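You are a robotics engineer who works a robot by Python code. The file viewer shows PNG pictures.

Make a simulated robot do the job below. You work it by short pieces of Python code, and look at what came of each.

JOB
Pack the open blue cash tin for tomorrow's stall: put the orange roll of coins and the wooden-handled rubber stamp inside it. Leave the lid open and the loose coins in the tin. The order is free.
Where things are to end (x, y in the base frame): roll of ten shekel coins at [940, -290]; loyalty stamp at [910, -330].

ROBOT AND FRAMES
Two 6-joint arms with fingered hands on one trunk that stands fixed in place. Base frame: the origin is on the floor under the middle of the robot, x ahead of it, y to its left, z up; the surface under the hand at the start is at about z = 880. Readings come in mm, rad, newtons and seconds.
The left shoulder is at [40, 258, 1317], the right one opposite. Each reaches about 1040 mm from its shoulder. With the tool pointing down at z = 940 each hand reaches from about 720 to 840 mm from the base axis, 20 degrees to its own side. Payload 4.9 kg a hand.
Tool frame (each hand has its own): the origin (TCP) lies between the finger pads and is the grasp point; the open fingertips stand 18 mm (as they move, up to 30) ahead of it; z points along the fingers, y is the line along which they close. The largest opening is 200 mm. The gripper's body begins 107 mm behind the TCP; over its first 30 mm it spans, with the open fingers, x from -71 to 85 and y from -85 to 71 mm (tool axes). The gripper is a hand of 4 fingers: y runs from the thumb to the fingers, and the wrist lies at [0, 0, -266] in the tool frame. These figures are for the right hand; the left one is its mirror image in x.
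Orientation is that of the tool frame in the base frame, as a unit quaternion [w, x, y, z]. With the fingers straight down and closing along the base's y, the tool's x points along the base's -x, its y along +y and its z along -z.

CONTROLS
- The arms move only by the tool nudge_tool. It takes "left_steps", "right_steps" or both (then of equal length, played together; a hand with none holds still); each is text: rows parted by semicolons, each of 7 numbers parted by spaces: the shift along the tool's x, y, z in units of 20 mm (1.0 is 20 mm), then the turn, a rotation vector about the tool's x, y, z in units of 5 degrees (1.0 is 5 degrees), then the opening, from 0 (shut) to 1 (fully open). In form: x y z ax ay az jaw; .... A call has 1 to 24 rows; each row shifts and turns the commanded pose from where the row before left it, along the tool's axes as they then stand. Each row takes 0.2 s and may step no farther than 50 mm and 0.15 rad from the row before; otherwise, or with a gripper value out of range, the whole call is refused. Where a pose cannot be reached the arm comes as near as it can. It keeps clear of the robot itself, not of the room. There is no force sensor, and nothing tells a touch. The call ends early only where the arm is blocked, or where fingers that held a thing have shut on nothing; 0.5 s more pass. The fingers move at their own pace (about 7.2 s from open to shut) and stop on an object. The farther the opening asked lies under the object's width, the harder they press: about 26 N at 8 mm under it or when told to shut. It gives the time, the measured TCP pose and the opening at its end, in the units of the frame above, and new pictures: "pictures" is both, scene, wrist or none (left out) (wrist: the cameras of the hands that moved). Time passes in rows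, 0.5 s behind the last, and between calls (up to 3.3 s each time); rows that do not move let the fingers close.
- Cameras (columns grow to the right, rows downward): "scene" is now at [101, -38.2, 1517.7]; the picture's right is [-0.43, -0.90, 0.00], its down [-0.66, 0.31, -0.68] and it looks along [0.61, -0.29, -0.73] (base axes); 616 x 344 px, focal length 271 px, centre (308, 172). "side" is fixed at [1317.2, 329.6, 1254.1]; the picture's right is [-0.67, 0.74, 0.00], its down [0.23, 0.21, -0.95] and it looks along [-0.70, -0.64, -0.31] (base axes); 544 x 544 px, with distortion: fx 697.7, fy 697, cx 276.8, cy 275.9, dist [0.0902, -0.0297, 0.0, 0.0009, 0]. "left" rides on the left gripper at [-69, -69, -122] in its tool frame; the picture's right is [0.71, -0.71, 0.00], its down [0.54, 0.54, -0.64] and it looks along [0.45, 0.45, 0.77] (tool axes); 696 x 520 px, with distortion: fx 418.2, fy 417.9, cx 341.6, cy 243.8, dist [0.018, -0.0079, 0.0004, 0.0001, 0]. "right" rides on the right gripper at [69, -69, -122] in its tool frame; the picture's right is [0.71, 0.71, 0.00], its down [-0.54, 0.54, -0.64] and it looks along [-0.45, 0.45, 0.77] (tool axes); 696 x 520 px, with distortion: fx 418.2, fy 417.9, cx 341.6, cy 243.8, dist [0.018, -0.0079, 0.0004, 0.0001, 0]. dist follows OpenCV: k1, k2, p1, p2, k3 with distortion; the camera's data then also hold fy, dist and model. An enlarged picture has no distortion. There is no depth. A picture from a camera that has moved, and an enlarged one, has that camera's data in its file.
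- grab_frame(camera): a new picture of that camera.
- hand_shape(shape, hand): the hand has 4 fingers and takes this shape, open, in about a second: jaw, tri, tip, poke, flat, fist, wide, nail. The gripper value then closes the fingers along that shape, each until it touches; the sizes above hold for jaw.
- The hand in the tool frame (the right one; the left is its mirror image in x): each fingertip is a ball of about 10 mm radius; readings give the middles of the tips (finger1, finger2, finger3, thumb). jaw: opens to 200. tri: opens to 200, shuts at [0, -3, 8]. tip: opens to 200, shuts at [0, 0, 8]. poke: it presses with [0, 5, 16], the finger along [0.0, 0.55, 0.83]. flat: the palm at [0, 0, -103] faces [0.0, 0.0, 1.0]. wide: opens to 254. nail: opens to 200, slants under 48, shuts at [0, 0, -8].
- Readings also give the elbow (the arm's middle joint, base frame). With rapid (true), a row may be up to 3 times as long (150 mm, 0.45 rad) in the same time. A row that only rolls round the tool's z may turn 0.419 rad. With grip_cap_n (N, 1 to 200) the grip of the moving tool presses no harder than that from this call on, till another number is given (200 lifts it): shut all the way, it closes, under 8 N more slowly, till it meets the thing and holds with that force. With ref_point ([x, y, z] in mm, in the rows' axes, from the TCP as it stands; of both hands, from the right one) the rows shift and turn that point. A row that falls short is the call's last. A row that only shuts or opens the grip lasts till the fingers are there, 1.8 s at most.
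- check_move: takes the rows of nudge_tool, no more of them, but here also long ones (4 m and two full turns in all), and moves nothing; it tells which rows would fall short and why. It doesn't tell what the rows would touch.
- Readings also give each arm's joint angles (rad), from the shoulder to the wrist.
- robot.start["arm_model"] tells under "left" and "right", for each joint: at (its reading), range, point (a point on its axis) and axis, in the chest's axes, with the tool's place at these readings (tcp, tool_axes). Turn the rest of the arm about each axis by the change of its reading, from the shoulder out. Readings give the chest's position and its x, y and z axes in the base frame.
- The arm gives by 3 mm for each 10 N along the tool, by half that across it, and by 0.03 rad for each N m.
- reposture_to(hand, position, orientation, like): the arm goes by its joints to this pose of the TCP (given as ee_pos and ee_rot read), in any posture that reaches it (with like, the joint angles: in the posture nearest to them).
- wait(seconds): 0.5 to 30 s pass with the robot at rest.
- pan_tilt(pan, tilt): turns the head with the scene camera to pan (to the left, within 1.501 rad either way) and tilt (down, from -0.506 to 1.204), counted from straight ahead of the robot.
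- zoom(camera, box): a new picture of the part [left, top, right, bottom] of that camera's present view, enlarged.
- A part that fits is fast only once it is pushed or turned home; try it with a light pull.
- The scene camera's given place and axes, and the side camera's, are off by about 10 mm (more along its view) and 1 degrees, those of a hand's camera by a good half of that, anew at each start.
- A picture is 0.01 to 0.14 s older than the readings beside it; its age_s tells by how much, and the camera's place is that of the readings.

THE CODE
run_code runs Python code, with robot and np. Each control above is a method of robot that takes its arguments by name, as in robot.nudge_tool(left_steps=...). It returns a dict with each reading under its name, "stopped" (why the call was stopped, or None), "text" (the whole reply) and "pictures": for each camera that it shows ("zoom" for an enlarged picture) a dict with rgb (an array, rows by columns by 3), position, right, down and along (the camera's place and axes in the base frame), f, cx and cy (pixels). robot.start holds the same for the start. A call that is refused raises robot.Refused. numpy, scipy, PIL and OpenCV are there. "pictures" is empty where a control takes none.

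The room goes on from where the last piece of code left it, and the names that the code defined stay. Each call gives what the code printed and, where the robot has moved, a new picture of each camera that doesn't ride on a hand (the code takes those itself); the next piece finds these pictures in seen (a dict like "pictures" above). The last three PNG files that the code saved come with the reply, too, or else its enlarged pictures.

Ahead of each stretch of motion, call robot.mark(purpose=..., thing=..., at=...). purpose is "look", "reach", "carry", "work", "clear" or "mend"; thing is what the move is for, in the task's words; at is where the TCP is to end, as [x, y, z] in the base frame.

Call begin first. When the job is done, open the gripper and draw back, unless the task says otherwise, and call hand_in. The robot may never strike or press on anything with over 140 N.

Request:
begin()

```text
The code runs in /workdir/runs/start0.
clock: 0.0
left_ee_pos: [756.7, 72.4, 1115.2]
left_ee_rot: [0.001, 0.188, 0.982, 0.001]
left_gripper_width: 200.0
left_shape: jaw
left_fingertips: [[-110.5, -0.5, 8.2], [-0.2, 110.1, 7.7], [109.6, -0.5, 7.8], [-0.7, -110.1, 7.4]]
left_joint angles: [1.264, -0.272, 0.0, 0.744, 1.061, -2.704, 2.567]
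left_elbow: [392.0, 157.7, 1240.4]
right_ee_pos: [502.3, -571.0, 1157.8]
right_ee_rot: [0.0, 0.188, 0.982, 0.0]
right_gripper_width: 199.8
right_shape: jaw
right_fingertips: [[109.2, 0.2, 7.8], [-0.3, 108.7, 7.7], [-108.8, -0.1, 7.8], [0.2, -109.7, 7.6]]
right_joint angles: [-0.195, 2.126, 0.0, 1.665, -1.501, 1.581, 1.562]
right_elbow: [108.9, -573.8, 1503.3]
chest position: [0.3, 0.1, 1317.2]
chest axes: [[1.0, 0.0, 0.0], [0.0, 1.0, 0.0], [0.0, 0.0, 1.0]]
head pan, tilt: [-0.442, 0.826]
at 0 s; pictures: scene, side
```

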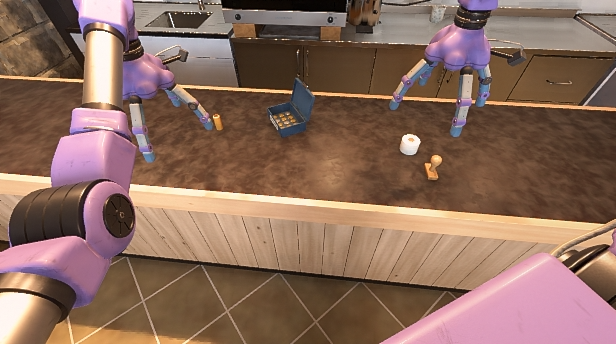

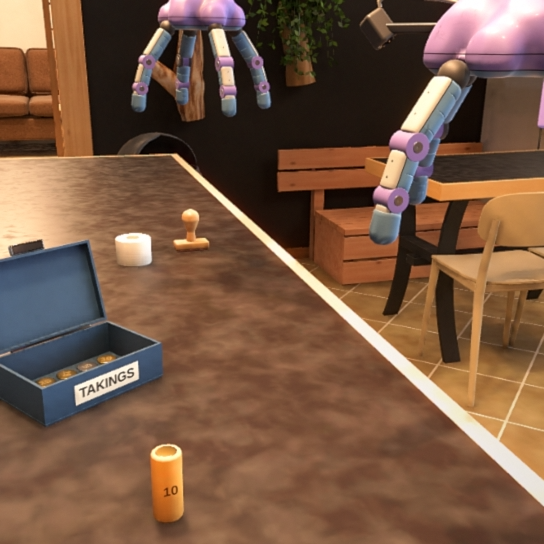

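```python
from PIL import Image
import json
print(robot.start.keys())
print(robot.start['arm_model'])
for k,v in robot.start['pictures'].items():
    print(k,{a:b for a,b in v.items() if a!='rgb'})
def save(p,name):
    Image.fromarray(np.asarray(p['rgb']).astype(np.uint8)).save(name)
z1=robot.zoom(camera='scene',box=[250,70,340,150]); save(z1['pictures']['zoom'],'z1.png')
print({a:b for a,b in z1['pictures']['zoom'].items() if a!='rgb'}, z1['pictures']['zoom']['rgb'].shape)
L0=robot.grab_frame(camera='left'); R0=robot.grab_frame(camera='right')
save(L0['pictures']['left'],'l0.png'); save(R0['pictures']['right'],'r0.png')
print({a:b for a,b in L0['pictures']['left'].items() if a!='rgb'})
```

```text
dict_keys(['stopped', 'text', 'clock', 'left_ee_pos', 'left_ee_rot', 'left_gripper_width', 'left_shape', 'left_fingertips', 'left_joint angles', 'left_elbow', 'right_ee_pos', 'right_ee_rot', 'right_gripper_width', 'right_shape', 'right_fingertips', 'right_joint angles', 'right_elbow', 'chest position', 'chest axes', 'head pan, tilt', 'pictures', 'arm_model'])
{'left': {'at': [1.26397, -0.27314, 0.0, 0.74299, 1.06133, -2.70439, 2.56755], 'range': [[-1.15192, 2.96706], [-0.40143, 2.56563], [0.0, 0.0], [0.03491, 2.51327], [-2.86234, 2.86234], [-2.86234, 2.86234], [-3.00197, 3.00197]], 'point': [[40.0, 181.6, 0.0], [40.0, 258.1, 0.0], [142.8, 227.9, -32.6], [392.4, 157.5, -77.3], [517.6, 126.2, -52.0], [755.8, 72.5, 64.5], [755.9, 72.5, 9.5]], 'axis': [[0.0, -1.0, 0.0], [0.3021, 0.0, 0.9533], [0.0, 0.0, 0.0], [-0.2571, -0.963, 0.0815], [-0.8804, 0.1986, -0.4306], [-0.8502, -0.1694, 0.4985], [-0.0019, -0.0005, 1.0]], 'slides': [False, False, False, False, False, False, False], 'tcp': [756.3, 72.6, -201.2], 'tool_axes': [[-0.9296, 0.3685, -0.0015], [0.3685, 0.9296, 0.0012], [0.0019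, 0.0005, -1.0]]}, 'right': {'at': [-0.196, 2.12651, 0.0, 1.66504, -1.50098, 1.58092, 1.56224], 'range': [[-1.15192, 2.96706], [-0.40143, 2.56563], [0.0, 0.0], [0.03491, 2.51327], [-2.86234, 2.86234], [-2.86234, 2.86234], [-3.00197, 3.00197]], 'point': [[40.0, -181.7, 0.0], [40.0, -258.1, 0.0], [51.5, -353.2, 57.9], [110.5, -575.1, 186.7], [239.9, -592.7, 172.1], [501.5, -571.1, 106.5], [501.5, -571.1, 51.5]], 'axis': [[0.0, -1.0, 0.0], [-0.9809, 0.0, 0.1947], [0.0, 0.0, 0.0], [0.1655, 0.5275, 0.8333], [0.9668, 0.0799, -0.2426], [0.3255, 0.8024, -0.5001], [0.0, 0.0001, -1.0]], 'slides': [False, False, False, False, False, False, False], 'tcp': [501.5, -571.0, -159.3], 'tool_axes': [[-0.9298, 0.368, 0.0001], [0.368, 0.9298, 0.0], [0.0, 0.0001, -1.0]]}}
scene {'position': array([ 101. ,  -38.2, 1517.7]), 'right': array([-0.4267, -0.9044,  0.    ]), 'down': array([-0.6647,  0.3136, -0.6781]), 'along': array([ 0.6132, -0.2894, -0.735 ]), 'f': 271.4, 'cx': 308.0, 'cy': 172.0, 'age_s': 0.043}
right {'position': array([ 411.2, -609.5, 1279. ]), 'right': array([-3.977e-01,  9.175e-01, -1.000e-04]), 'down': array([0.7023, 0.3044, 0.6435]), 'along': array([ 0.5904,  0.2559, -0.7654]), 'f': 418.2, 'cx': 341.6, 'cy': 243.8, 'fy': 417.9, 'dist': array([ 0.018 , -0.0079,  0.0004,  0.0001,  0.    ]), 'model': 'radial', 'age_s': 0.049}
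left {'position': array([ 793.9,  -15.8, 1237.9]), 'right': array([-0.9183, -0.396 , -0.0014]), 'down': array([-0.3039,  0.7024,  0.6436]), 'along': array([-0.2539,  0.5915, -0.7654]), 'f': 418.2, 'cx': 341.6, 'cy': 243.8, 'fy': 417.9, 'dist': array([ 0.018 , -0.0079,  0.0004,  0.0001,  0.    ]), 'model': 'radial', 'age_s': 0.053}
side {'position': array([1317.2,  329.6, 1254.1]), 'right': array([-0.6704,  0.742 ,  0.    ]), 'down': array([ 0.2321,  0.2097, -0.9498]), 'along': array([-0.7048, -0.6368, -0.3128]), 'f': 697.7, 'cx': 276.8, 'cy': 275.9, 'fy': 697.0, 'dist': array([ 0.0902, -0.0297,  0.    ,  0.0009,  0.    ]), 'model': 'radial', 'age_s': 0.054}
{'position': array([ 101. ,  -38.2, 1517.7]), 'right': array([-0.4267, -0.9044,  0.    ]), 'down': array([-0.6647,  0.3136, -0.6781]), 'along': array([ 0.6132, -0.2894, -0.735 ]), 'f': 1166.9, 'cx': 363.9, 'cy': 438.6, 'age_s': 0.043} (344, 616, 3)
{'position': array([ 793.9,  -15.8, 1237.9]), 'right': array([-0.9183, -0.396 , -0.0014]), 'down': array([-0.3039,  0.7024,  0.6436]), 'along': array([-0.2539,  0.5915, -0.7654]), 'f': 418.2, 'cx': 341.6, 'cy': 243.8, 'fy': 417.9, 'dist': array([ 0.018 , -0.0079,  0.0004,  0.0001,  0.    ]), 'model': 'radial', 'age_s': 0.053}
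at 0 s; pictures: z1.png, l0.png, r0.png
```

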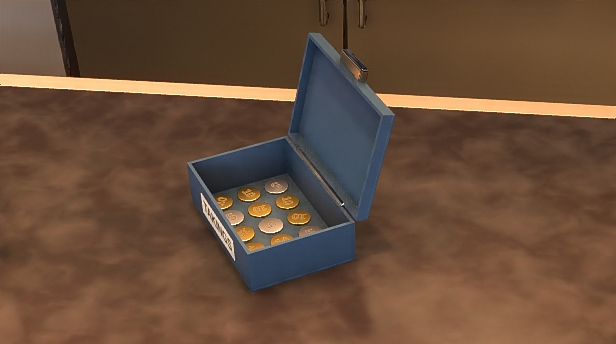

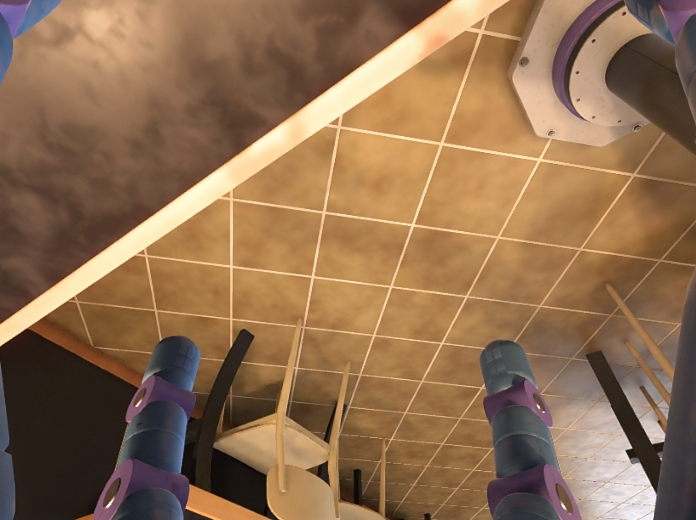

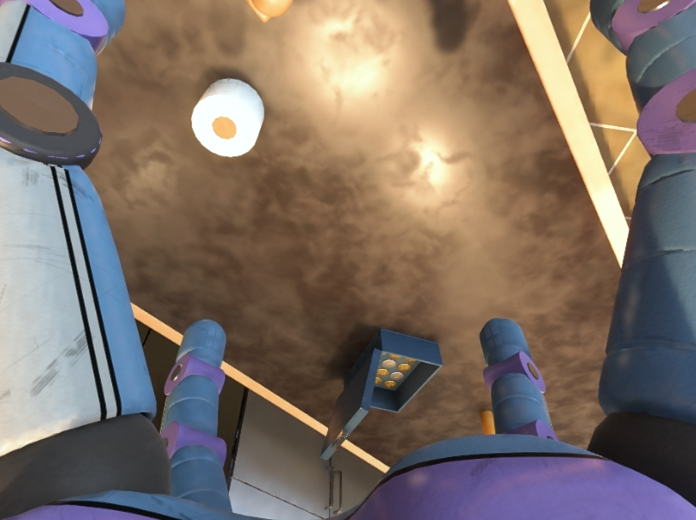

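```python
Z={}
def zoom(cam,box,name):
    p=robot.zoom(camera=cam,box=box)['pictures']['zoom']; Z[name]=p; save(p,name+'.png'); print(name,p['rgb'].shape,p['f'],p['cx'],p['cy']); return p
zoom('side',[0,230,200,430],'side_tin')
zoom('side',[110,190,220,300],'side_stamp')
zoom('side',[115,430,220,535],'side_roll')
```

```text
side_tin (544, 544, 3) 1904.5 749.4 125.1
side_stamp (544, 544, 3) 3451.5 822.9 424.6
side_roll (544, 544, 3) 3639.0 837.2 -795.2
at 0 s; pictures: side_tin.png, side_stamp.png, side_roll.png
```

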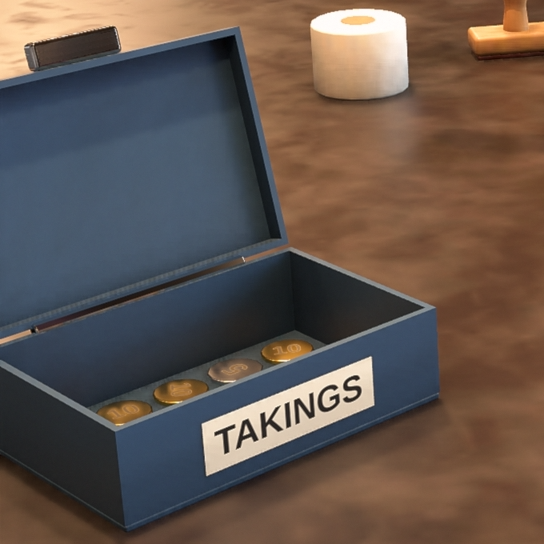

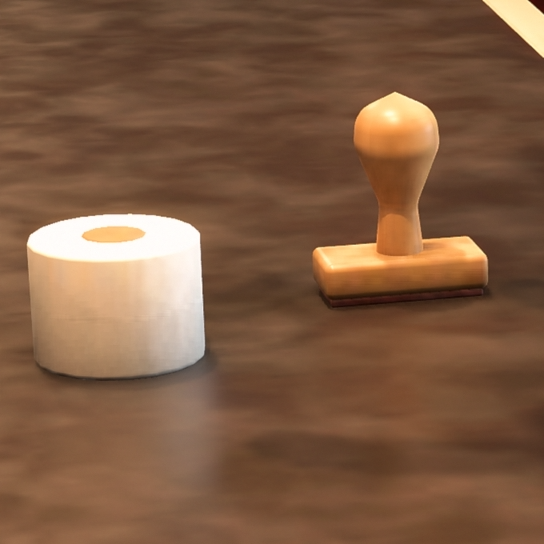

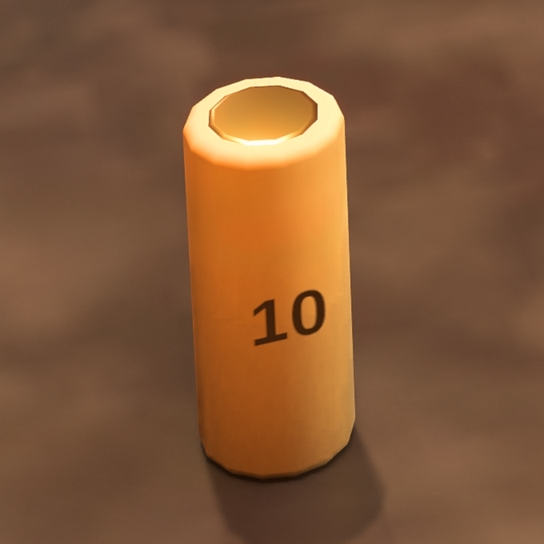

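```python
zoom('scene',[232,75,348,140],'sc_tin')
zoom('scene',[375,128,478,186],'sc_stamp')
zoom('scene',[167,93,270,151],'sc_roll')
```

```text
sc_tin (344, 616, 3) 1436.2 403.3 513.4
sc_stamp (344, 616, 3) 1609.5 -394.8 261.0
sc_roll (344, 616, 3) 1609.5 838.8 468.6
at 0 s; pictures: sc_tin.png, sc_stamp.png, sc_roll.png
```

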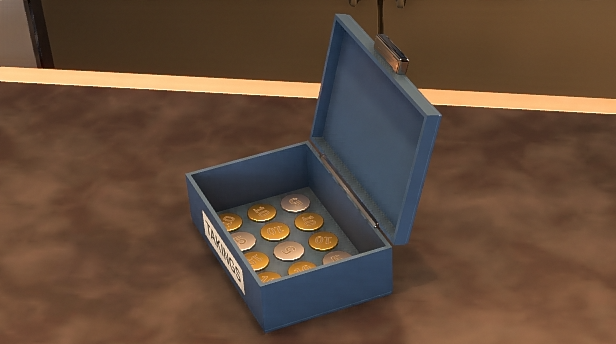

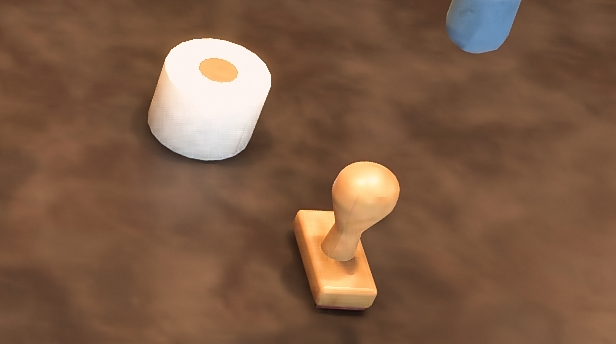

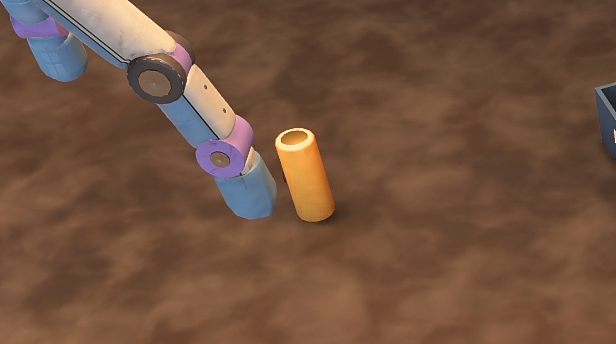

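```python
import cv2
def ray(p,u,v):
    fy=p.get('fy',p['f'])
    if 'dist' in p:
        K=np.array([[p['f'],0,p['cx']],[0,fy,p['cy']],[0,0,1.]])
        x,y=cv2.undistortPoints(np.array([[[u,v]]],float),K,np.array(p['dist'],float))[0,0]
    else:
        x=(u-p['cx'])/p['f']; y=(v-p['cy'])/fy
    d=x*np.array(p['right'])+y*np.array(p['down'])+np.array(p['along'])
    return np.array(p['position'],float),d/np.linalg.norm(d)
def onz(p,u,v,z):
    o,d=ray(p,u,v); return o+d*(z-o[2])/d[2]
def tri(*obs):
    A=np.zeros((3,3));b=np.zeros(3);rs=[ray(*o) for o in obs]
    for o,d in rs:
        M=np.eye(3)-np.outer(d,d);A+=M;b+=M@o
    X=np.linalg.solve(A,b)
    return X.round(1),[round(float(np.linalg.norm(np.cross(X-o,d))),1) for o,d in rs]
def proj(p,X):
    d=np.array(X,float)-p['position']; z=d@p['along']; x=d@p['right']/z; y=d@p['down']/z
    if 'dist' in p:
        k1,k2,p1,p2,k3=p['dist']; r=x*x+y*y; s=1+k1*r+k2*r*r+k3*r**3
        x,y=x*s+2*p1*x*y+p2*(r+2*x*x), y*s+p1*(r+2*y*y)+2*p2*x*y
    return np.array([p['f']*x+p['cx'],p.get('fy',p['f'])*y+p['cy']])
np.set_printoptions(suppress=True,precision=3,linewidth=160)
A=Z['sc_tin'];B=Z['side_tin']
print('front-far top',tri((A,187,174),(B,117,429)))
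print('front-near top',tri((A,261,287),(B,437,307)))
print('back-near top',tri((A,392,246),(B,291,247)))
print('front-near bottom',tri((A,265,333),(B,440,398)))
print('lid near top',tri((A,426,115),(B,240,27)))
print('stamp top',tri((Z['sc_stamp'],370,170),(Z['side_stamp'],395,93)))
print('stamp knob',tri((Z['sc_stamp'],366,192),(Z['side_stamp'],396,135)))
print('stamp neck base',tri((Z['sc_stamp'],338,249),(Z['side_stamp'],399,250)))
print('paper top',tri((Z['sc_stamp'],218,69),(Z['side_stamp'],114,234)))
print('paper top 3',tri((Z['sc_stamp'],218,69),(Z['side_stamp'],114,234),(R0['pictures']['right'],224,127)))
print('roll top',tri((Z['sc_roll'],294,138),(Z['side_roll'],263,115)))
print('roll bot',tri((Z['sc_roll'],317,209),(Z['side_roll'],278,435)))
zoom('right',[300,300,500,470],'r_tin')
zoom('right',[170,0,370,170],'r_stamp')
```

```text
front-far top (array([ 991.2, -284.1,  911.4]), [7.0, 7.0])
front-near top (array([ 837.9, -282.6,  914.1]), [5.3, 5.3])
back-near top (array([ 842.7, -382.5,  915.2]), [7.2, 7.2])
front-near bottom (array([ 839.6, -282.7,  871.4]), [4.5, 4.5])
lid near top (array([ 842.8, -407.6, 1014.9]), [9.7, 9.7])
stamp top (array([ 470.6, -645.7,  956.2]), [10.1, 10.1])
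stamp knob (array([ 468.9, -648.6,  939.8]), [9.3, 9.3])
stamp neck base (array([ 469.3, -649.4,  895. ]), [8.6, 8.6])
paper top (array([ 592.7, -661.5,  922.6]), [9.6, 9.6])
paper top 3 (array([ 595.6, -650. ,  927.3]), [12.7, 11.7, 9.1])
roll top (array([993.8, -87.3, 924.6]), [2.1, 2.1])
roll bot (array([996.4, -87.1, 865.5]), [0.1, 0.1])
r_tin (517, 696, 3) 1279.6 169.9 -171.7
r_stamp (517, 696, 3) 1278.3 566.0 742.3
at 0 s; pictures: r_tin.png, r_stamp.png
```

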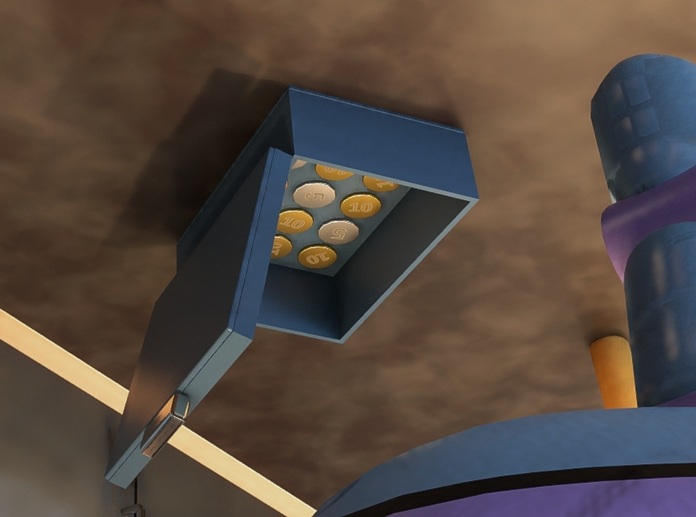

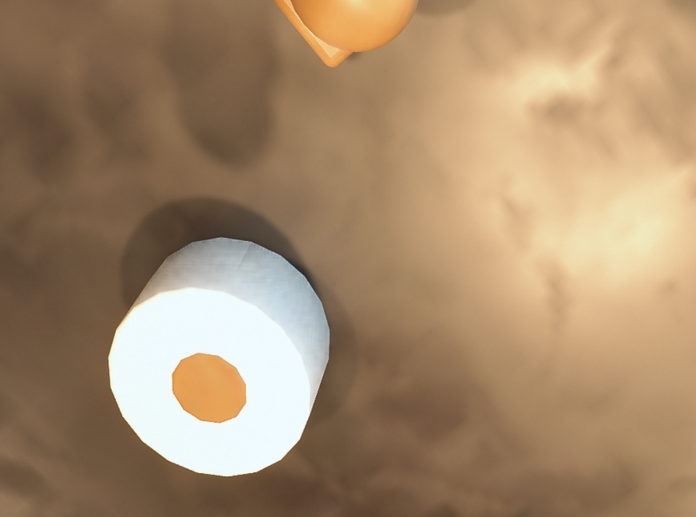

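```python
from scipy.spatial.transform import Rotation as Rot
def RM(q): return Rot.from_quat([q[1],q[2],q[3],q[0]]).as_matrix()
def tips(st,h): return np.array(st[h+'_ee_pos'])+np.array(st[h+'_fingertips'])@RM(st[h+'_ee_rot']).T
S=robot.start
for h in ['left','right']:
    T=tips(S,h); print(h,T)
    for c in ['scene','side',h]:
        print(c,[proj(S['pictures'][c],t).round(1).tolist() for t in T])
def mark(p,pts,name,r=10):
    im=np.ascontiguousarray(p['rgb']).astype(np.uint8).copy()
    for X in pts:
        uv=proj(p,X); d=(np.array(X)-p['position'])@p['along']
        if d>0 and abs(uv).max()<3000:
            cv2.circle(im,(int(round(uv[0])),int(round(uv[1]))),max(1,int(r*p['f']/d)),(0,255,0),1)
    Image.fromarray(im).save(name)
p=zoom('side',[120,10,290,180],'side_rh'); mark(p,tips(S,'right'),'side_rh.png')
p=zoom('side',[340,140,460,260],'side_lh'); mark(p,tips(S,'left'),'side_lh.png')
p=zoom('scene',[375,75,500,145],'sc_rh'); mark(p,tips(S,'right'),'sc_rh.png')
```

```text
left [[ 859.221   31.135 1107.174]
 [ 797.57   174.653 1107.758]
 [ 654.684  112.429 1107.225]
 [ 716.702  -30.161 1107.543]]
scene [[167.6, 97.9], [108.7, 123.9], [138.8, 152.7], [199.7, 120.4]]
side [[383.9, 239.2], [601.7, 256.3], [585.4, 210.8], [413.0, 200.1]]
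left [[44.2, -25.3], [185.5, 340.8], [495.1, 339.7], [633.9, -24.3]]
right [[ 400.896 -530.481 1150.   ]
 [ 542.728 -470.097 1150.1  ]
 [ 603.37  -611.279 1150.   ]
 [ 461.596 -672.869 1150.2  ]]
scene [[452.3, 124.5], [390.4, 98.7], [418.8, 75.6], [476.9, 95.8]]
side [[263.2, 107.8], [229.0, 115.8], [140.8, 112.4], [183.0, 105.1]]
right [[628.0, -3.4], [491.3, 346.4], [187.0, 345.6], [47.5, -7.2]]
side_rh (544, 544, 3) 2244.3 501.5 848.3
side_lh (544, 544, 3) 3171.5 -284.6 615.7
sc_rh (344, 616, 3) 1333.6 -328.4 476.7
at 0 s; pictures: side_rh.png, side_lh.png, sc_rh.png
```

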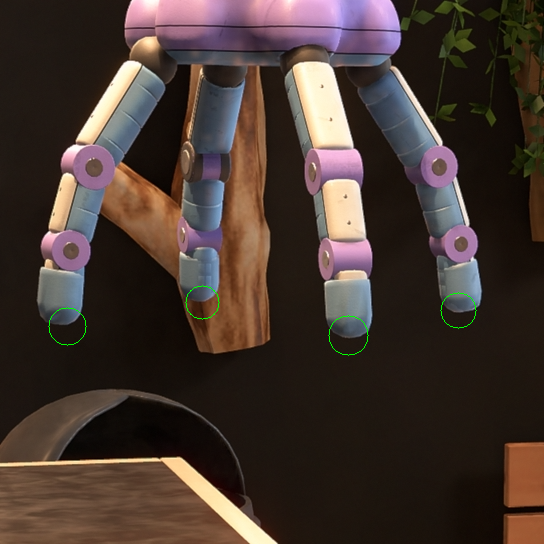

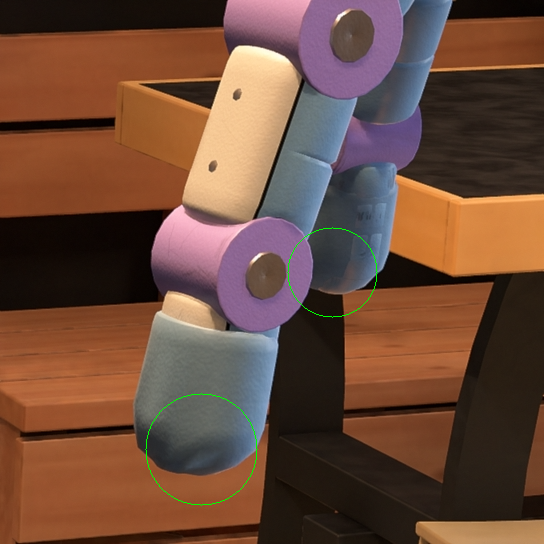

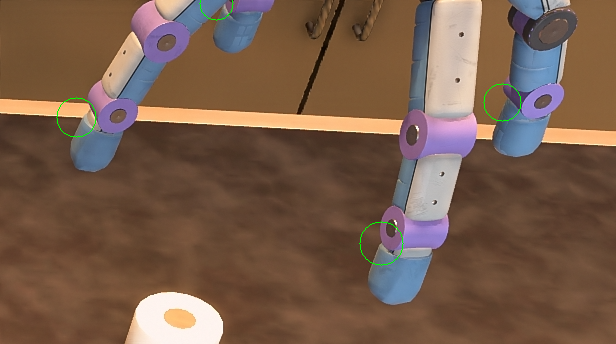

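```python
p=zoom('scene',[120,105,230,170],'sc_lh'); mark(p,tips(S,'left'),'sc_lh.png')
p=zoom('right',[140,290,560,420],'r_tips'); mark(p,tips(S,'right'),'r_tips.png')
p=zoom('left',[130,300,560,430],'l_tips'); mark(p,tips(S,'left'),'l_tips.png')
```

```text
sc_lh (344, 616, 3) 1436.2 1011.9 354.6
r_tips (517, 696, 3) 695.9 334.2 74.0
l_tips (517, 696, 3) 680.0 342.6 70.1
at 0 s; pictures: sc_lh.png, r_tips.png, l_tips.png
```

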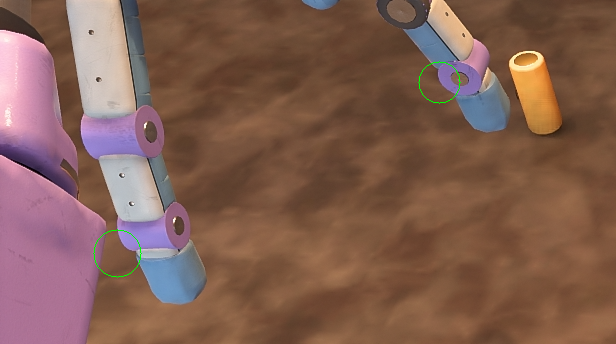

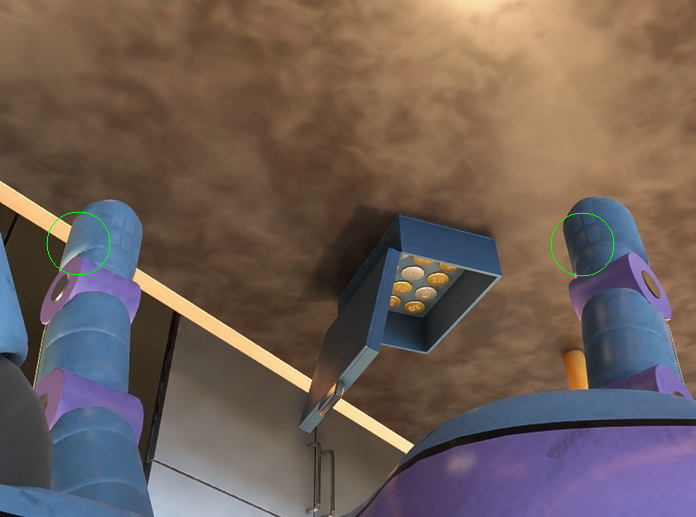

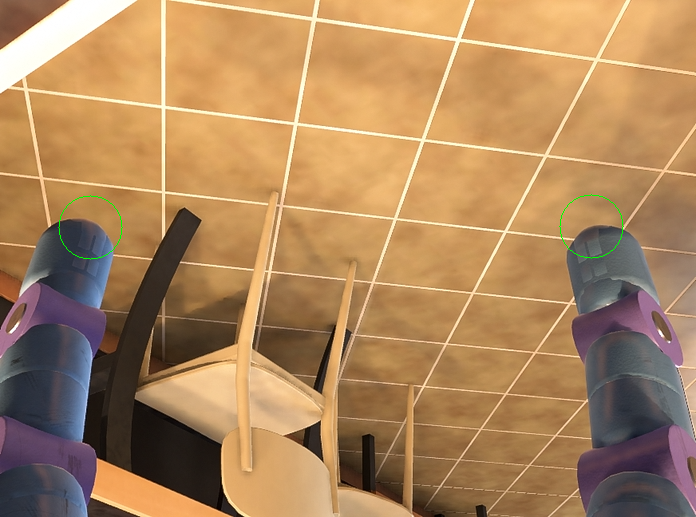

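```python
from scipy.optimize import least_squares
CAMS=['scene','side','right','left']
def corr(p,c):
    Rm=np.array([p['right'],p['down'],p['along']]).T
    q=dict(p); q['position']=np.array(p['position'])+Rm@c[:3]
    R2=Rm@Rot.from_rotvec(np.radians(c[3:])).as_matrix()
    q['right'],q['down'],q['along']=R2.T
    return q
TR=tips(S,'right');TL=tips(S,'left')
known=[('side','side_rh',TR[2],(59,305)),('side','side_rh',TR[3],(198,285)),('side','side_rh',TR[1],(348,319)),('side','side_rh',TR[0],(461,295)),
('side','side_lh',TL[0],(196,419)),('side','side_lh',TL[3],(344,249)),
('scene','sc_rh',TR[1],(91,152)),('scene','sc_rh',TR[2],(234,35)),('scene','sc_rh',TR[0],(393,282)),('scene','sc_rh',TR[3],(517,138)),
('scene','sc_lh',TL[2],(177,280)),('scene','sc_lh',TL[3],(488,111)),
('right','r_tips',TR[2],(108,231)),('right','r_tips',TR[1],(598,228)),('left','l_tips',TL[1],(76,251)),('left','l_tips',TL[2],(604,258))]
# tin: cx,cy,yaw,L,W,H,z0 ; corner (sx,sy,top)
tinobs=[('scene','sc_tin',(1,1,1),(187,174)),('scene','sc_tin',(-1,1,1),(261,287)),('scene','sc_tin',(-1,-1,1),(392,246)),('scene','sc_tin',(-1,1,0),(265,333)),('scene','sc_tin',(-1,-1,0),(392,292)),('scene','sc_tin',(1,-1,1),(308,140)),
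('side','side_tin',(1,1,1),(117,430)),('side','side_tin',(-1,1,1),(437,307)),('side','side_tin',(-1,-1,1),(291,247)),('side','side_tin',(-1,1,0),(440,398)),('side','side_tin',(1,1,0),(127,532)),
('right','r_tin',(-1,1,1),(479,199)),('right','r_tin',(1,1,1),(341,343)),('right','r_tin',(-1,1,0),(464,130)),('right','r_tin',(-1,-1,0),(289,87)),('right','r_tin',(-1,-1,1),(294,154))]
free={'stampknob':[('scene','sc_stamp',(366,193)),('side','side_stamp',(396,135))],
'stampneck':[('scene','sc_stamp',(338,249)),('side','side_stamp',(399,250))],
'paper':[('scene','sc_stamp',(218,69)),('side','side_stamp',(114,234)),('right','r_stamp',(209,388))],
'rolltop':[('scene','sc_roll',(294,137)),('side','side_roll',(263,113))],
'lidnear':[('scene','sc_tin',(426,115)),('side','side_tin',(240,27)),('right','r_tin',(252,340))]}
def corner(t,s):
    c,sn=np.cos(np.radians(t[2])),np.sin(np.radians(t[2]))
    x,y=s[0]*t[3]/2,s[1]*t[4]/2
    return np.array([t[0]+c*x-sn*y,t[1]+sn*x+c*y,t[6]+s[2]*t[5]])
def fit(verbose=True):
    names=list(free)
    x0=np.r_[np.zeros(24),[915,-330,0,150,100,45,880],np.concatenate([tri(*[(Z[n],*uv) for c,n,uv in free[k]])[0] for k in names])]
    def res(x,pr=False):
        C={c:x[6*i:6*i+6] for i,c in enumerate(CAMS)}; t=x[24:31]; r=[]
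        def add(c,n,X,uv,sig,lab):
            q=corr(Z[n],C[c]); d=(X-q['position'])@q['along']; e=(proj(q,X)-uv)*d/q['f']
            if pr: print(lab,n,e.round(1))
            r.extend(e/sig)
        for c,n,X,uv in known: add(c,n,X,uv,1.3,'tip')
        for c,n,s,uv in tinobs: add(c,n,corner(t,s),uv,0.7,s)
        for i,k in enumerate(names):
            for c,n,uv in free[k]: add(c,n,x[31+3*i:34+3*i],uv,0.8,k)
        for c in CAMS:
            k=1 if c in('scene','side') else 0.55
            r.extend(C[c]/(k*np.array([8,8,14,.8,.8,.8])))
        r.append((t[6]-880)/5)
        return np.array(r)
    s=least_squares(res,x0); x=s.x
    if verbose: res(x,True)
    sd=np.sqrt(np.diag(np.linalg.inv(s.jac.T@s.jac)))
    C={c:x[6*i:6*i+6] for i,c in enumerate(CAMS)}
    print(C); print('tin',x[24:31],sd[24:31]); P={k:x[31+3*i:34+3*i] for i,k in enumerate(names)}; print(P, sd[31:]); print('cost',s.cost)
    return C,x[24:31],P
C,tin,P=fit()
```

```text
tip side_rh [1.3 0.2]
tip side_rh [ 0.7 -0.2]
tip side_rh [-0.7 -0.9]
tip side_rh [-1.3 -0.2]
tip side_lh [1.4 0.6]
tip side_lh [-1.   0.1]
tip sc_rh [ 1.5 -0.2]
tip sc_rh [0.4 0.6]
tip sc_rh [-0.7 -0.4]
tip sc_rh [-0.6  0. ]
tip sc_lh [ 0.7 -0.4]
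tip sc_lh [-1.6  0.4]
tip r_tips [-0.8 -0.2]
tip r_tips [-0.3  0.5]
tip l_tips [0.2 0.7]
tip l_tips [-0.2 -1.1]
(1, 1, 1) sc_tin [-0.7 -0.3]
(-1, 1, 1) sc_tin [-0.3 -0.5]
(-1, -1, 1) sc_tin [-0.2  0.6]
(-1, 1, 0) sc_tin [ 0.2 -0.4]
(-1, -1, 0) sc_tin [0.3 0.6]
(1, -1, 1) sc_tin [0.2 0.3]
(1, 1, 1) side_tin [-0.1  0.3]
(-1, 1, 1) side_tin [-0.3  0.1]
(-1, -1, 1) side_tin [0.1 0.2]
(-1, 1, 0) side_tin [ 0.1 -0.7]
(1, 1, 0) side_tin [ 0.1 -0.1]
(-1, 1, 1) r_tin [-0.3  0.2]
(1, 1, 1) r_tin [ 0.3 -0. ]
(-1, 1, 0) r_tin [-0.2  0.2]
(-1, -1, 0) r_tin [-0.3 -0.9]
(-1, -1, 1) r_tin [0.3 0.3]
stampknob sc_stamp [ 0.2 -0.5]
stampknob side_stamp [0.3 0.4]
stampneck sc_stamp [ 0.  -0.1]
stampneck side_stamp [0.  0.1]
paper sc_stamp [ 0.1 -0. ]
paper side_stamp [-0.2 -0. ]
paper r_stamp [ 0.2 -0.1]
rolltop sc_roll [ 0.1 -0.2]
rolltop side_roll [0.2 0.1]
lidnear sc_tin [0.2 0.3]
lidnear side_tin [-0.3  0. ]
lidnear r_tin [0.2 0.3]
{'scene': array([  0.792, -14.498, -18.538,  -0.18 ,  -1.073,  -0.441]), 'side': array([ 2.457,  5.114, 16.919,  0.057, -0.001, -0.61 ]), 'right': array([-5.913,  2.735, -5.65 , -0.029, -0.115,  0.237]), 'left': array([ 0.122, -5.04 ,  9.847,  0.207, -0.071, -0.287])}
tin [ 926.406 -310.871    1.532  148.959   99.198   41.019  882.373] [1.756 1.076 0.198 0.774 0.475 0.45  1.131]
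{'stampknob': array([ 480.006, -639.246,  943.117]), 'stampneck': array([ 480.531, -639.229,  899.148]), 'paper': array([ 603.899, -647.863,  927.469]), 'rolltop': array([1004.881,  -64.557,  939.694]), 'lidnear': array([ 854.122, -389.372, 1020.726])} [1.072 1.262 1.09  1.151 1.328 1.176 1.1   1.164 1.098 2.275 1.39  1.342 1.423 1.008 0.966]
cost 19.069324455859803
at 0 s; pictures: none, as the robot has not moved
```

```python
def cz(n):
    c={'sc':'scene','side':'side','r':'right','l':'left'}[n.split('_')[0]]
    return corr(Z[n],C[c])
A=cz('sc_tin');B=cz('side_tin');D=cz('r_tin')
print('coin silver mid',tri((A,288,250),(D,314,194)))
print('coin gold mid',tri((A,275,230),(D,294,221)))
print('floor corner far-back',onz(A,309,186,885), 'far-front',onz(D,334,275,885),'near back',onz(B,296,331,885))
zc=887
for uv in [(296,202),(262,211),(228,221),(309,221),(275,230),(240,240),(323,240),(288,250),(254,260),(337,259),(303,270),(268,280)]:
    print(uv,onz(A,*uv,zc))
for uv in [(124,410),(181,389),(235,368),(287,349)]: print(onz(B,*uv,zc))
E=cz('sc_stamp');F=cz('side_stamp')
print('stamp top',tri((E,372,172),(F,395,93)))
for uv in [(297,210),(319,293),(377,293)]: print(onz(E,*uv,898))
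for uv in [(313,249),(326,273),(488,256),(470,236)]: print(onz(F,*uv,898))
print('bottom',onz(F,329,307,882),onz(F,484,295,882),onz(E,318,309,882),onz(E,366,311,882))
d=(P['stampknob']-F['position'])@F['along']; s=d/F['f']; print('scale',s,'knob dia',85*s,'neck',41*s)
for v in [93,110,135,160,185,210,250,272,290,300]:
    o,dd=ray(F,397,v); t=((P['stampknob'][:2]-o[:2])@dd[:2])/(dd[:2]@dd[:2]); print(v,(o+t*dd))
G=cz('side_roll');H=cz('sc_roll')
d=(P['rolltop']-G['position'])@G['along']; print('roll dia',162*d/G['f'])
print('roll bottom front',onz(G,279,479,882),onz(G,279,479,880), onz(H,316,222,882))
print('lid', tri((A,336,14),(D,126,489)),tri((A,440,116),(D,229,329)), tri((A,393,244),(B,288,243)))
```

```text
coin silver mid (array([ 927.2, -310.4,  885.8]), [0.5, 0.5])
coin gold mid (array([ 952.5, -309.8,  887.2]), [0.5, 0.5])
floor corner far-back [ 998.59  -355.385  885.   ] far-front [ 994.835 -262.248  885.   ] near back [ 856.668 -358.058  885.   ]
(296, 202) [ 980.358 -337.468  887.   ]
(262, 211) [ 980.441 -309.531  887.   ]
(228, 221) [ 979.321 -281.546  887.   ]
(309, 221) [ 953.352 -337.534  887.   ]
(275, 230) [ 953.615 -310.015  887.   ]
(240, 240) [ 953.025 -281.76   887.   ]
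(323, 240) [ 926.832 -338.279  887.   ]
(288, 250) [ 926.444 -310.046  887.   ]
(254, 260) [ 925.751 -282.896  887.   ]
(337, 259) [ 901.087 -339.001  887.   ]
(303, 270) [ 899.486 -311.407  887.   ]
(268, 280) [ 899.303 -283.999  887.   ]
[ 953.152 -339.788  887.   ]
[ 926.589 -339.97   887.   ]
[ 899.594 -341.091  887.   ]
[ 873.049 -341.157  887.   ]
stamp top (array([ 480.9, -637.5,  959. ]), [1.1, 1.1])
[ 513.737 -640.006  898.   ]
[ 460.274 -609.211  898.   ]
[ 447.532 -636.991  898.   ]
[ 499.351 -666.906  898.   ]
[ 517.589 -637.526  898.   ]
[ 459.921 -612.386  898.   ]
[ 445.198 -638.682  898.   ]
bottom [ 510.685 -644.907  882.   ] [ 459.446 -615.614  882.   ] [ 460.449 -615.117  882.   ] [ 448.633 -637.484  882.   ]
scale 0.3730200780959729 knob dia 31.706706638157694 neck 15.293823201934888
93 [ 479.607 -638.903  959.499]
110 [ 479.745 -639.022  953.048]
135 [ 479.949 -639.196  943.524]
160 [ 480.153 -639.372  933.957]
185 [ 480.359 -639.548  924.346]
210 [ 480.565 -639.725  914.691]
250 [ 480.898 -640.01   899.15 ]
272 [ 481.082 -640.168  890.553]
290 [ 481.234 -640.297  883.493]
300 [ 481.318 -640.369  879.561]
roll dia 24.59209759347177
roll bottom front [1011.654  -56.169  882.   ] [1010.034  -58.257  880.   ] [992.226 -61.385 882.   ]
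lid (array([1001.1, -385.7, 1021.8]), [0.2, 0.2]) (array([ 854.5, -399.6, 1017.5]), [0.1, 0.1]) (array([ 853.7, -363.8,  925.2]), [0.1, 0.1])
at 0 s; pictures: none, as the robot has not moved
```

```python
AM=robot.start['arm_model']; CH=np.array([0,0,1317.])
def fk(h,q,full=False):
    m=AM[h]; Rr=np.eye(3); t=np.zeros(3); pts=[]
    for i in range(7):
        a=np.array(m['axis'][i]); p=np.array(m['point'][i]); pts.append(Rr@p+t+CH)
        if np.linalg.norm(a)<.5: continue
        Ri=Rot.from_rotvec(a/np.linalg.norm(a)*(q[i]-m['at'][i])).as_matrix()
        t=t+Rr@(p-Ri@p); Rr=Rr@Ri
    pos=Rr@np.array(m['tcp'])+t+CH; Ro=Rr@np.array(m['tool_axes']).T
    return (pos,Ro,pts) if full else (pos,Ro)
print(fk('right',S['right_joint angles']), RM(S['right_ee_rot']))
for e in [0.035,.1,.17,.25,.35,.5]:
    q=np.array(AM['right']['at']);q[3]=e; _,_,pts=fk('right',q,True); print(e,np.linalg.norm(pts[5]-pts[1]))
def row(p0,R0_,p1,R1,j):
    d=R0_.T@(np.array(p1)-p0)/20; r=np.degrees(Rot.from_matrix(R0_.T@R1).as_rotvec())/5
    return ' '.join('%.4f'%v for v in [*d,*r,j])
def toolR(az,el,roll):
    # z points at azimuth az, el below horizontal; roll 0: y is horizontal, to the left
    az,el=np.radians([az,el]); z=np.array([np.cos(el)*np.cos(az),np.cos(el)*np.sin(az),-np.sin(el)])
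    y=np.array([-np.sin(az),np.cos(az),0]); x=np.cross(y,z)
    return np.array([x,y,z]).T@Rot.from_rotvec([0,0,np.radians(roll)]).as_matrix()
p0=np.array(S['right_ee_pos']);Rr0=RM(S['right_ee_rot'])
for tgt,el in [([1005,-64.5,928],21.5),([997,-66,932],21.5),([990,-67.5,935],21.5),([980,-69.5,935],21.5),([1005,-64.5,928],45)]:
    r=robot.check_move(right_steps=row(p0,Rr0,tgt,toolR(11.3,el,0),1)); print(tgt,el,r['text'])
pl=np.array(S['left_ee_pos']);Rl0=RM(S['left_ee_rot'])
r=robot.check_move(left_steps=row(pl,Rl0,[1000,-63,930],toolR(-18.5,21,0),1)); print(r)
```

```text
(array([ 501.619, -570.98 , 1158.013]), array([[-0.93 ,  0.368,  0.001],
       [ 0.368,  0.93 ,  0.001],
       [-0.001,  0.001, -1.   ]])) [[-0.929  0.369  0.   ]
 [ 0.369  0.929  0.   ]
 [ 0.     0.    -1.   ]]
0.035 771.9867575804939
0.1 773.2742711334117
0.17 773.7483779717469
0.25 773.1309003827962
0.35 770.6218062547473
0.5 763.253617880705
[1005, -64.5, 928] 21.5 right hand would fall short: row 1 (row 1: joint 2 at its end (1 is at the shoulder); short by 556.0 mm and 0.96 rad; no clear posture reaches the last pose from here)
right fingertips at the last pose, as now bent (base frame): [[972.0, -70.0, 823.0], [989.0, 45.0, 925.0], [1050.0, -54.0, 1026.0], [1032.0, -170.0, 925.0]]
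[997, -66, 932] 21.5 right hand would fall short: row 1 (row 1: joint 2 at its end (1 is at the shoulder); short by 550.0 mm and 0.96 rad; no clear posture reaches the last pose from here)
right fingertips at the last pose, as now bent (base frame): [[964.0, -72.0, 827.0], [981.0, 43.0, 929.0], [1042.0, -56.0, 1030.0], [1024.0, -172.0, 929.0]]
[990, -67.5, 935] 21.5 right hand would fall short: row 1 (row 1: joint 2 at its end (1 is at the shoulder); short by 544.0 mm and 0.96 rad; another posture of the arm reaches the last pose)
right fingertips at the last pose, as now bent (base frame): [[957.0, -73.0, 830.0], [974.0, 41.0, 932.0], [1035.0, -57.0, 1033.0], [1017.0, -173.0, 932.0]]
[980, -69.5, 935] 21.5 right hand would fall short: row 1 (row 1: joint 2 at its end (1 is at the shoulder); short by 535.0 mm and 0.96 rad; another posture of the arm reaches the last pose)
right fingertips at the last pose, as now bent (base frame): [[947.0, -75.0, 830.0], [964.0, 39.0, 932.0], [1025.0, -59.0, 1033.0], [1007.0, -175.0, 932.0]]
[1005, -64.5, 928] 45 right hand would fall short: row 1 (row 1: joint 2 at its end (1 is at the shoulder); short by 583.0 mm and 0.75 rad; no clear posture reaches the last pose from here)
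right fingertips at the last pose, as now bent (base frame): [[933.0, -78.0, 845.0], [988.0, 44.0, 922.0], [1085.0, -47.0, 999.0], [1031.0, -171.0, 922.0]]
{'stopped': None, 'text': 'left hand would fall short: row 1 (row 1: the arm is stretched; short by 53.0 mm and 0.192 rad; no clear posture reaches the last pose from here)\nleft fingertips at the last pose, as now bent (base frame): [[1044.0, -77.0, 1030.0], [1041.0, 39.0, 927.0], [969.0, -53.0, 825.0], [972.0, -169.0, 928.0]]', 'left hand would fall short': 'row 1 (row 1: the arm is stretched; short by 53.0 mm and 0.192 rad; no clear posture reaches the last pose from here)', 'left fingertips at the last pose, as now bent (base frame)': [[1044.0, -77.0, 1030.0], [1041.0, 39.0, 927.0], [969.0, -53.0, 825.0], [972.0, -169.0, 928.0]], 'pictures': {}}
at 0 s; pictures: scene, side
```

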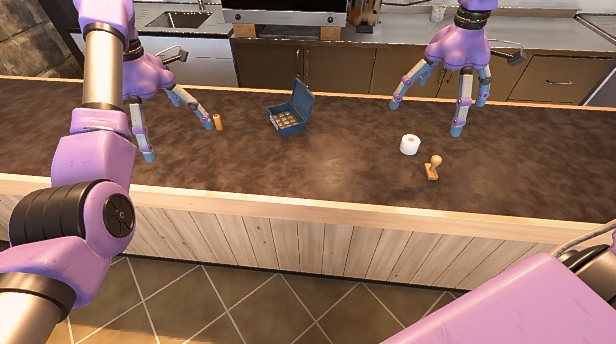

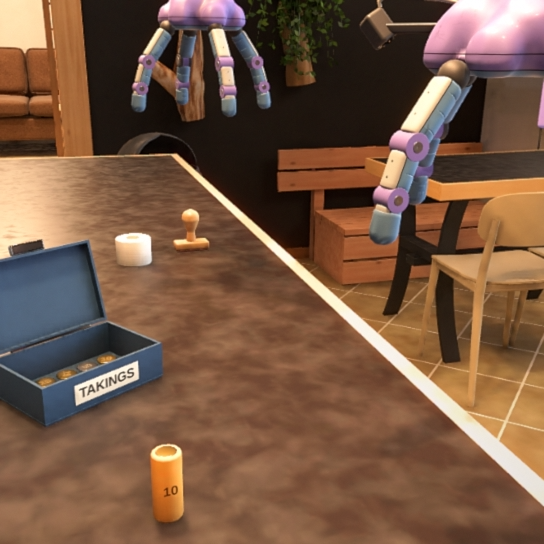

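```python
IDX=[0,1,3,4,5,6]
def ik(h,p,Rm,q0,wr=300):
    rg=np.array(AM[h]['range'])[IDX]
    def f(x):
        q=np.zeros(7);q[IDX]=x; pp,RR=fk(h,q)
        return np.r_[pp-p,wr*Rot.from_matrix(RR@Rm.T).as_rotvec()]
    s=least_squares(f,np.clip(np.array(q0)[IDX],rg[:,0]+1e-4,rg[:,1]-1e-4),bounds=(rg[:,0],rg[:,1]),max_nfev=60)
    q=np.zeros(7);q[IDX]=s.x; return q,np.linalg.norm(s.fun)
rng=np.random.default_rng(0)
def ikall(h,p,Rm,n=30):
    rg=np.array(AM[h]['range']); out=[]
    for i in range(n):
        q,e=ik(h,np.array(p,float),Rm,rng.uniform(rg[:,0],rg[:,1]))
        if e<1 and not any(abs(q-o).max()<.05 for o in out): out.append(q)
    return out
for lab,p,Rm in [('stamp down',[480,-639,950],toolR(-21,90,0)),('stamp 50 az-28',[480,-639,948],toolR(-28,50,0)),('stamp 50 az-28 r90',[480,-639,948],toolR(-28,50,90)),('stamp 35 az-28',[480,-639,948],toolR(-28,35,0)),('place',[910,-330,952],toolR(0,50,0)),('place r45',[910,-330,952],toolR(0,50,45)),('roll',[985,-68.5,935],toolR(11.3,21.6,0))]:
    print(lab)
    for q in ikall('right',p,Rm): print('  ',q, fk('right',q,True)[2][3].round(0))
```

```text
stamp down
   [ 0.078  1.23   0.     1.575  1.906 -2.026 -0.525] [  82. -610. 1195.]
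   [-0.53   1.912  0.     1.575 -1.569  1.221  1.605] [ 131. -610. 1408.]
   [ 0.078  1.23   0.     1.575 -2.587  2.026  1.266] [  82. -610. 1195.]
   [-0.53   1.912  0.     1.575  2.247 -1.221 -0.863] [ 131. -610. 1408.]
stamp 50 az-28
stamp 50 az-28 r90
stamp 35 az-28
place
   [ 0.87   0.112  0.     0.912  0.482 -1.282 -1.291] [ 345. -300. 1103.]
place r45
   [ 0.87   0.112  0.     0.912  0.482 -1.282 -0.506] [ 345. -300. 1103.]
roll
   [ 1.008 -0.187  0.     0.34   0.043 -0.189 -1.626] [ 368. -189. 1149.]
at 0 s; pictures: none, as the robot has not moved
```

```python
zoom('side',[294,0,544,250],'side_lh2')
zoom('scene',[370,0,550,145],'sc_rh2')
zoom('side',[120,0,280,130],'side_rh2')
```

```text
side_lh2 (544, 544, 3) 1536.4 -37.0 600.2
sc_rh2 (344, 616, 3) 643.8 -52.6 408.1
side_rh2 (544, 544, 3) 2389.5 533.1 942.1
at 0 s; pictures: side_lh2.png, sc_rh2.png, side_rh2.png
```

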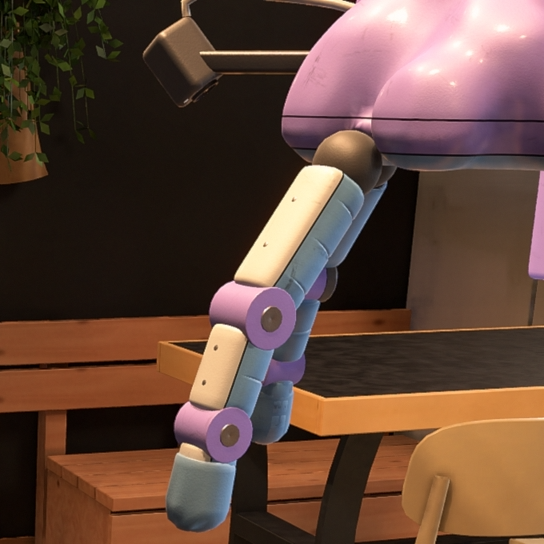

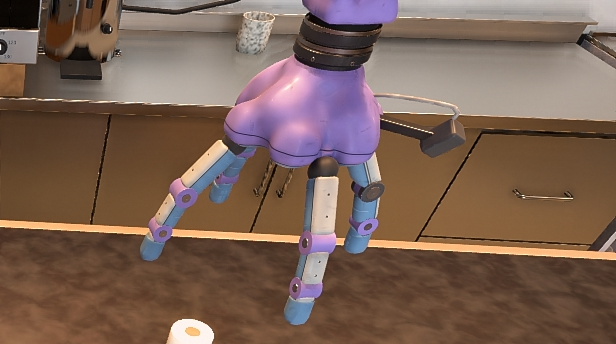

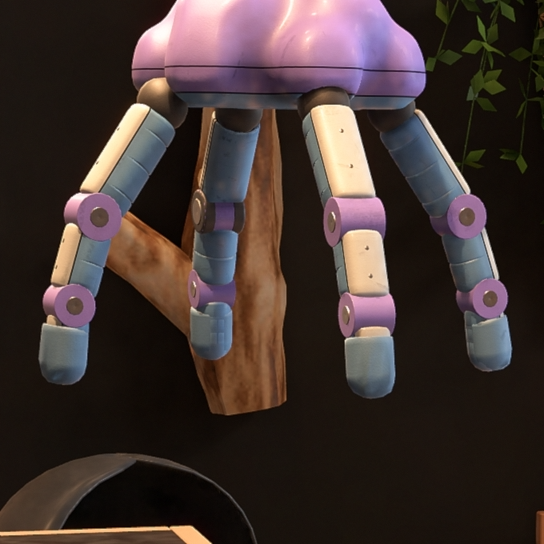

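```python
Q=cz('side_lh2')
def onplane(p,u,v,P0,n):
    o,d=ray(p,u,v); return o+d*((P0-o)@n)/(d@n)
ny=Rl0[:,1]
for lab,uv,off in [('base',(347,163),0),('pip',(272,318),13),('dip',(229,435),12),('tip',(198,504),0)]:
    X=onplane(Q,*uv,pl+ny*off,ny); print(lab,Rl0.T@(X-pl))
d=(TL[0]-Q['position'])@Q['along'];print('mm/px',d/Q['f'])
n=Rl0@np.array([1,-1,0])/2**.5
for uv in [(143,57),(185,17),(222,75),(182,107),(183,60)]:
    print(Rl0.T@(onplane(Q,*uv,pl,n)-pl))
zoom('scene',[0,0,308,172],'sc_larm')
```

```text
base [ -58.301    0.    -108.097]
pip [-95.275  13.    -58.735]
dip [-109.034   12.     -19.753]
tip [-111.643   -0.       7.021]
mm/px 0.3527186028003002
[ -87.308  -87.308 -143.414]
[ -76.558  -76.558 -157.431]
[ -65.928  -65.928 -137.15 ]
[ -76.114  -76.114 -125.656]
[ -76.499  -76.499 -142.382]
sc_larm (344, 616, 3) 542.7 616.0 344.0
at 0 s; pictures: sc_larm.png
```

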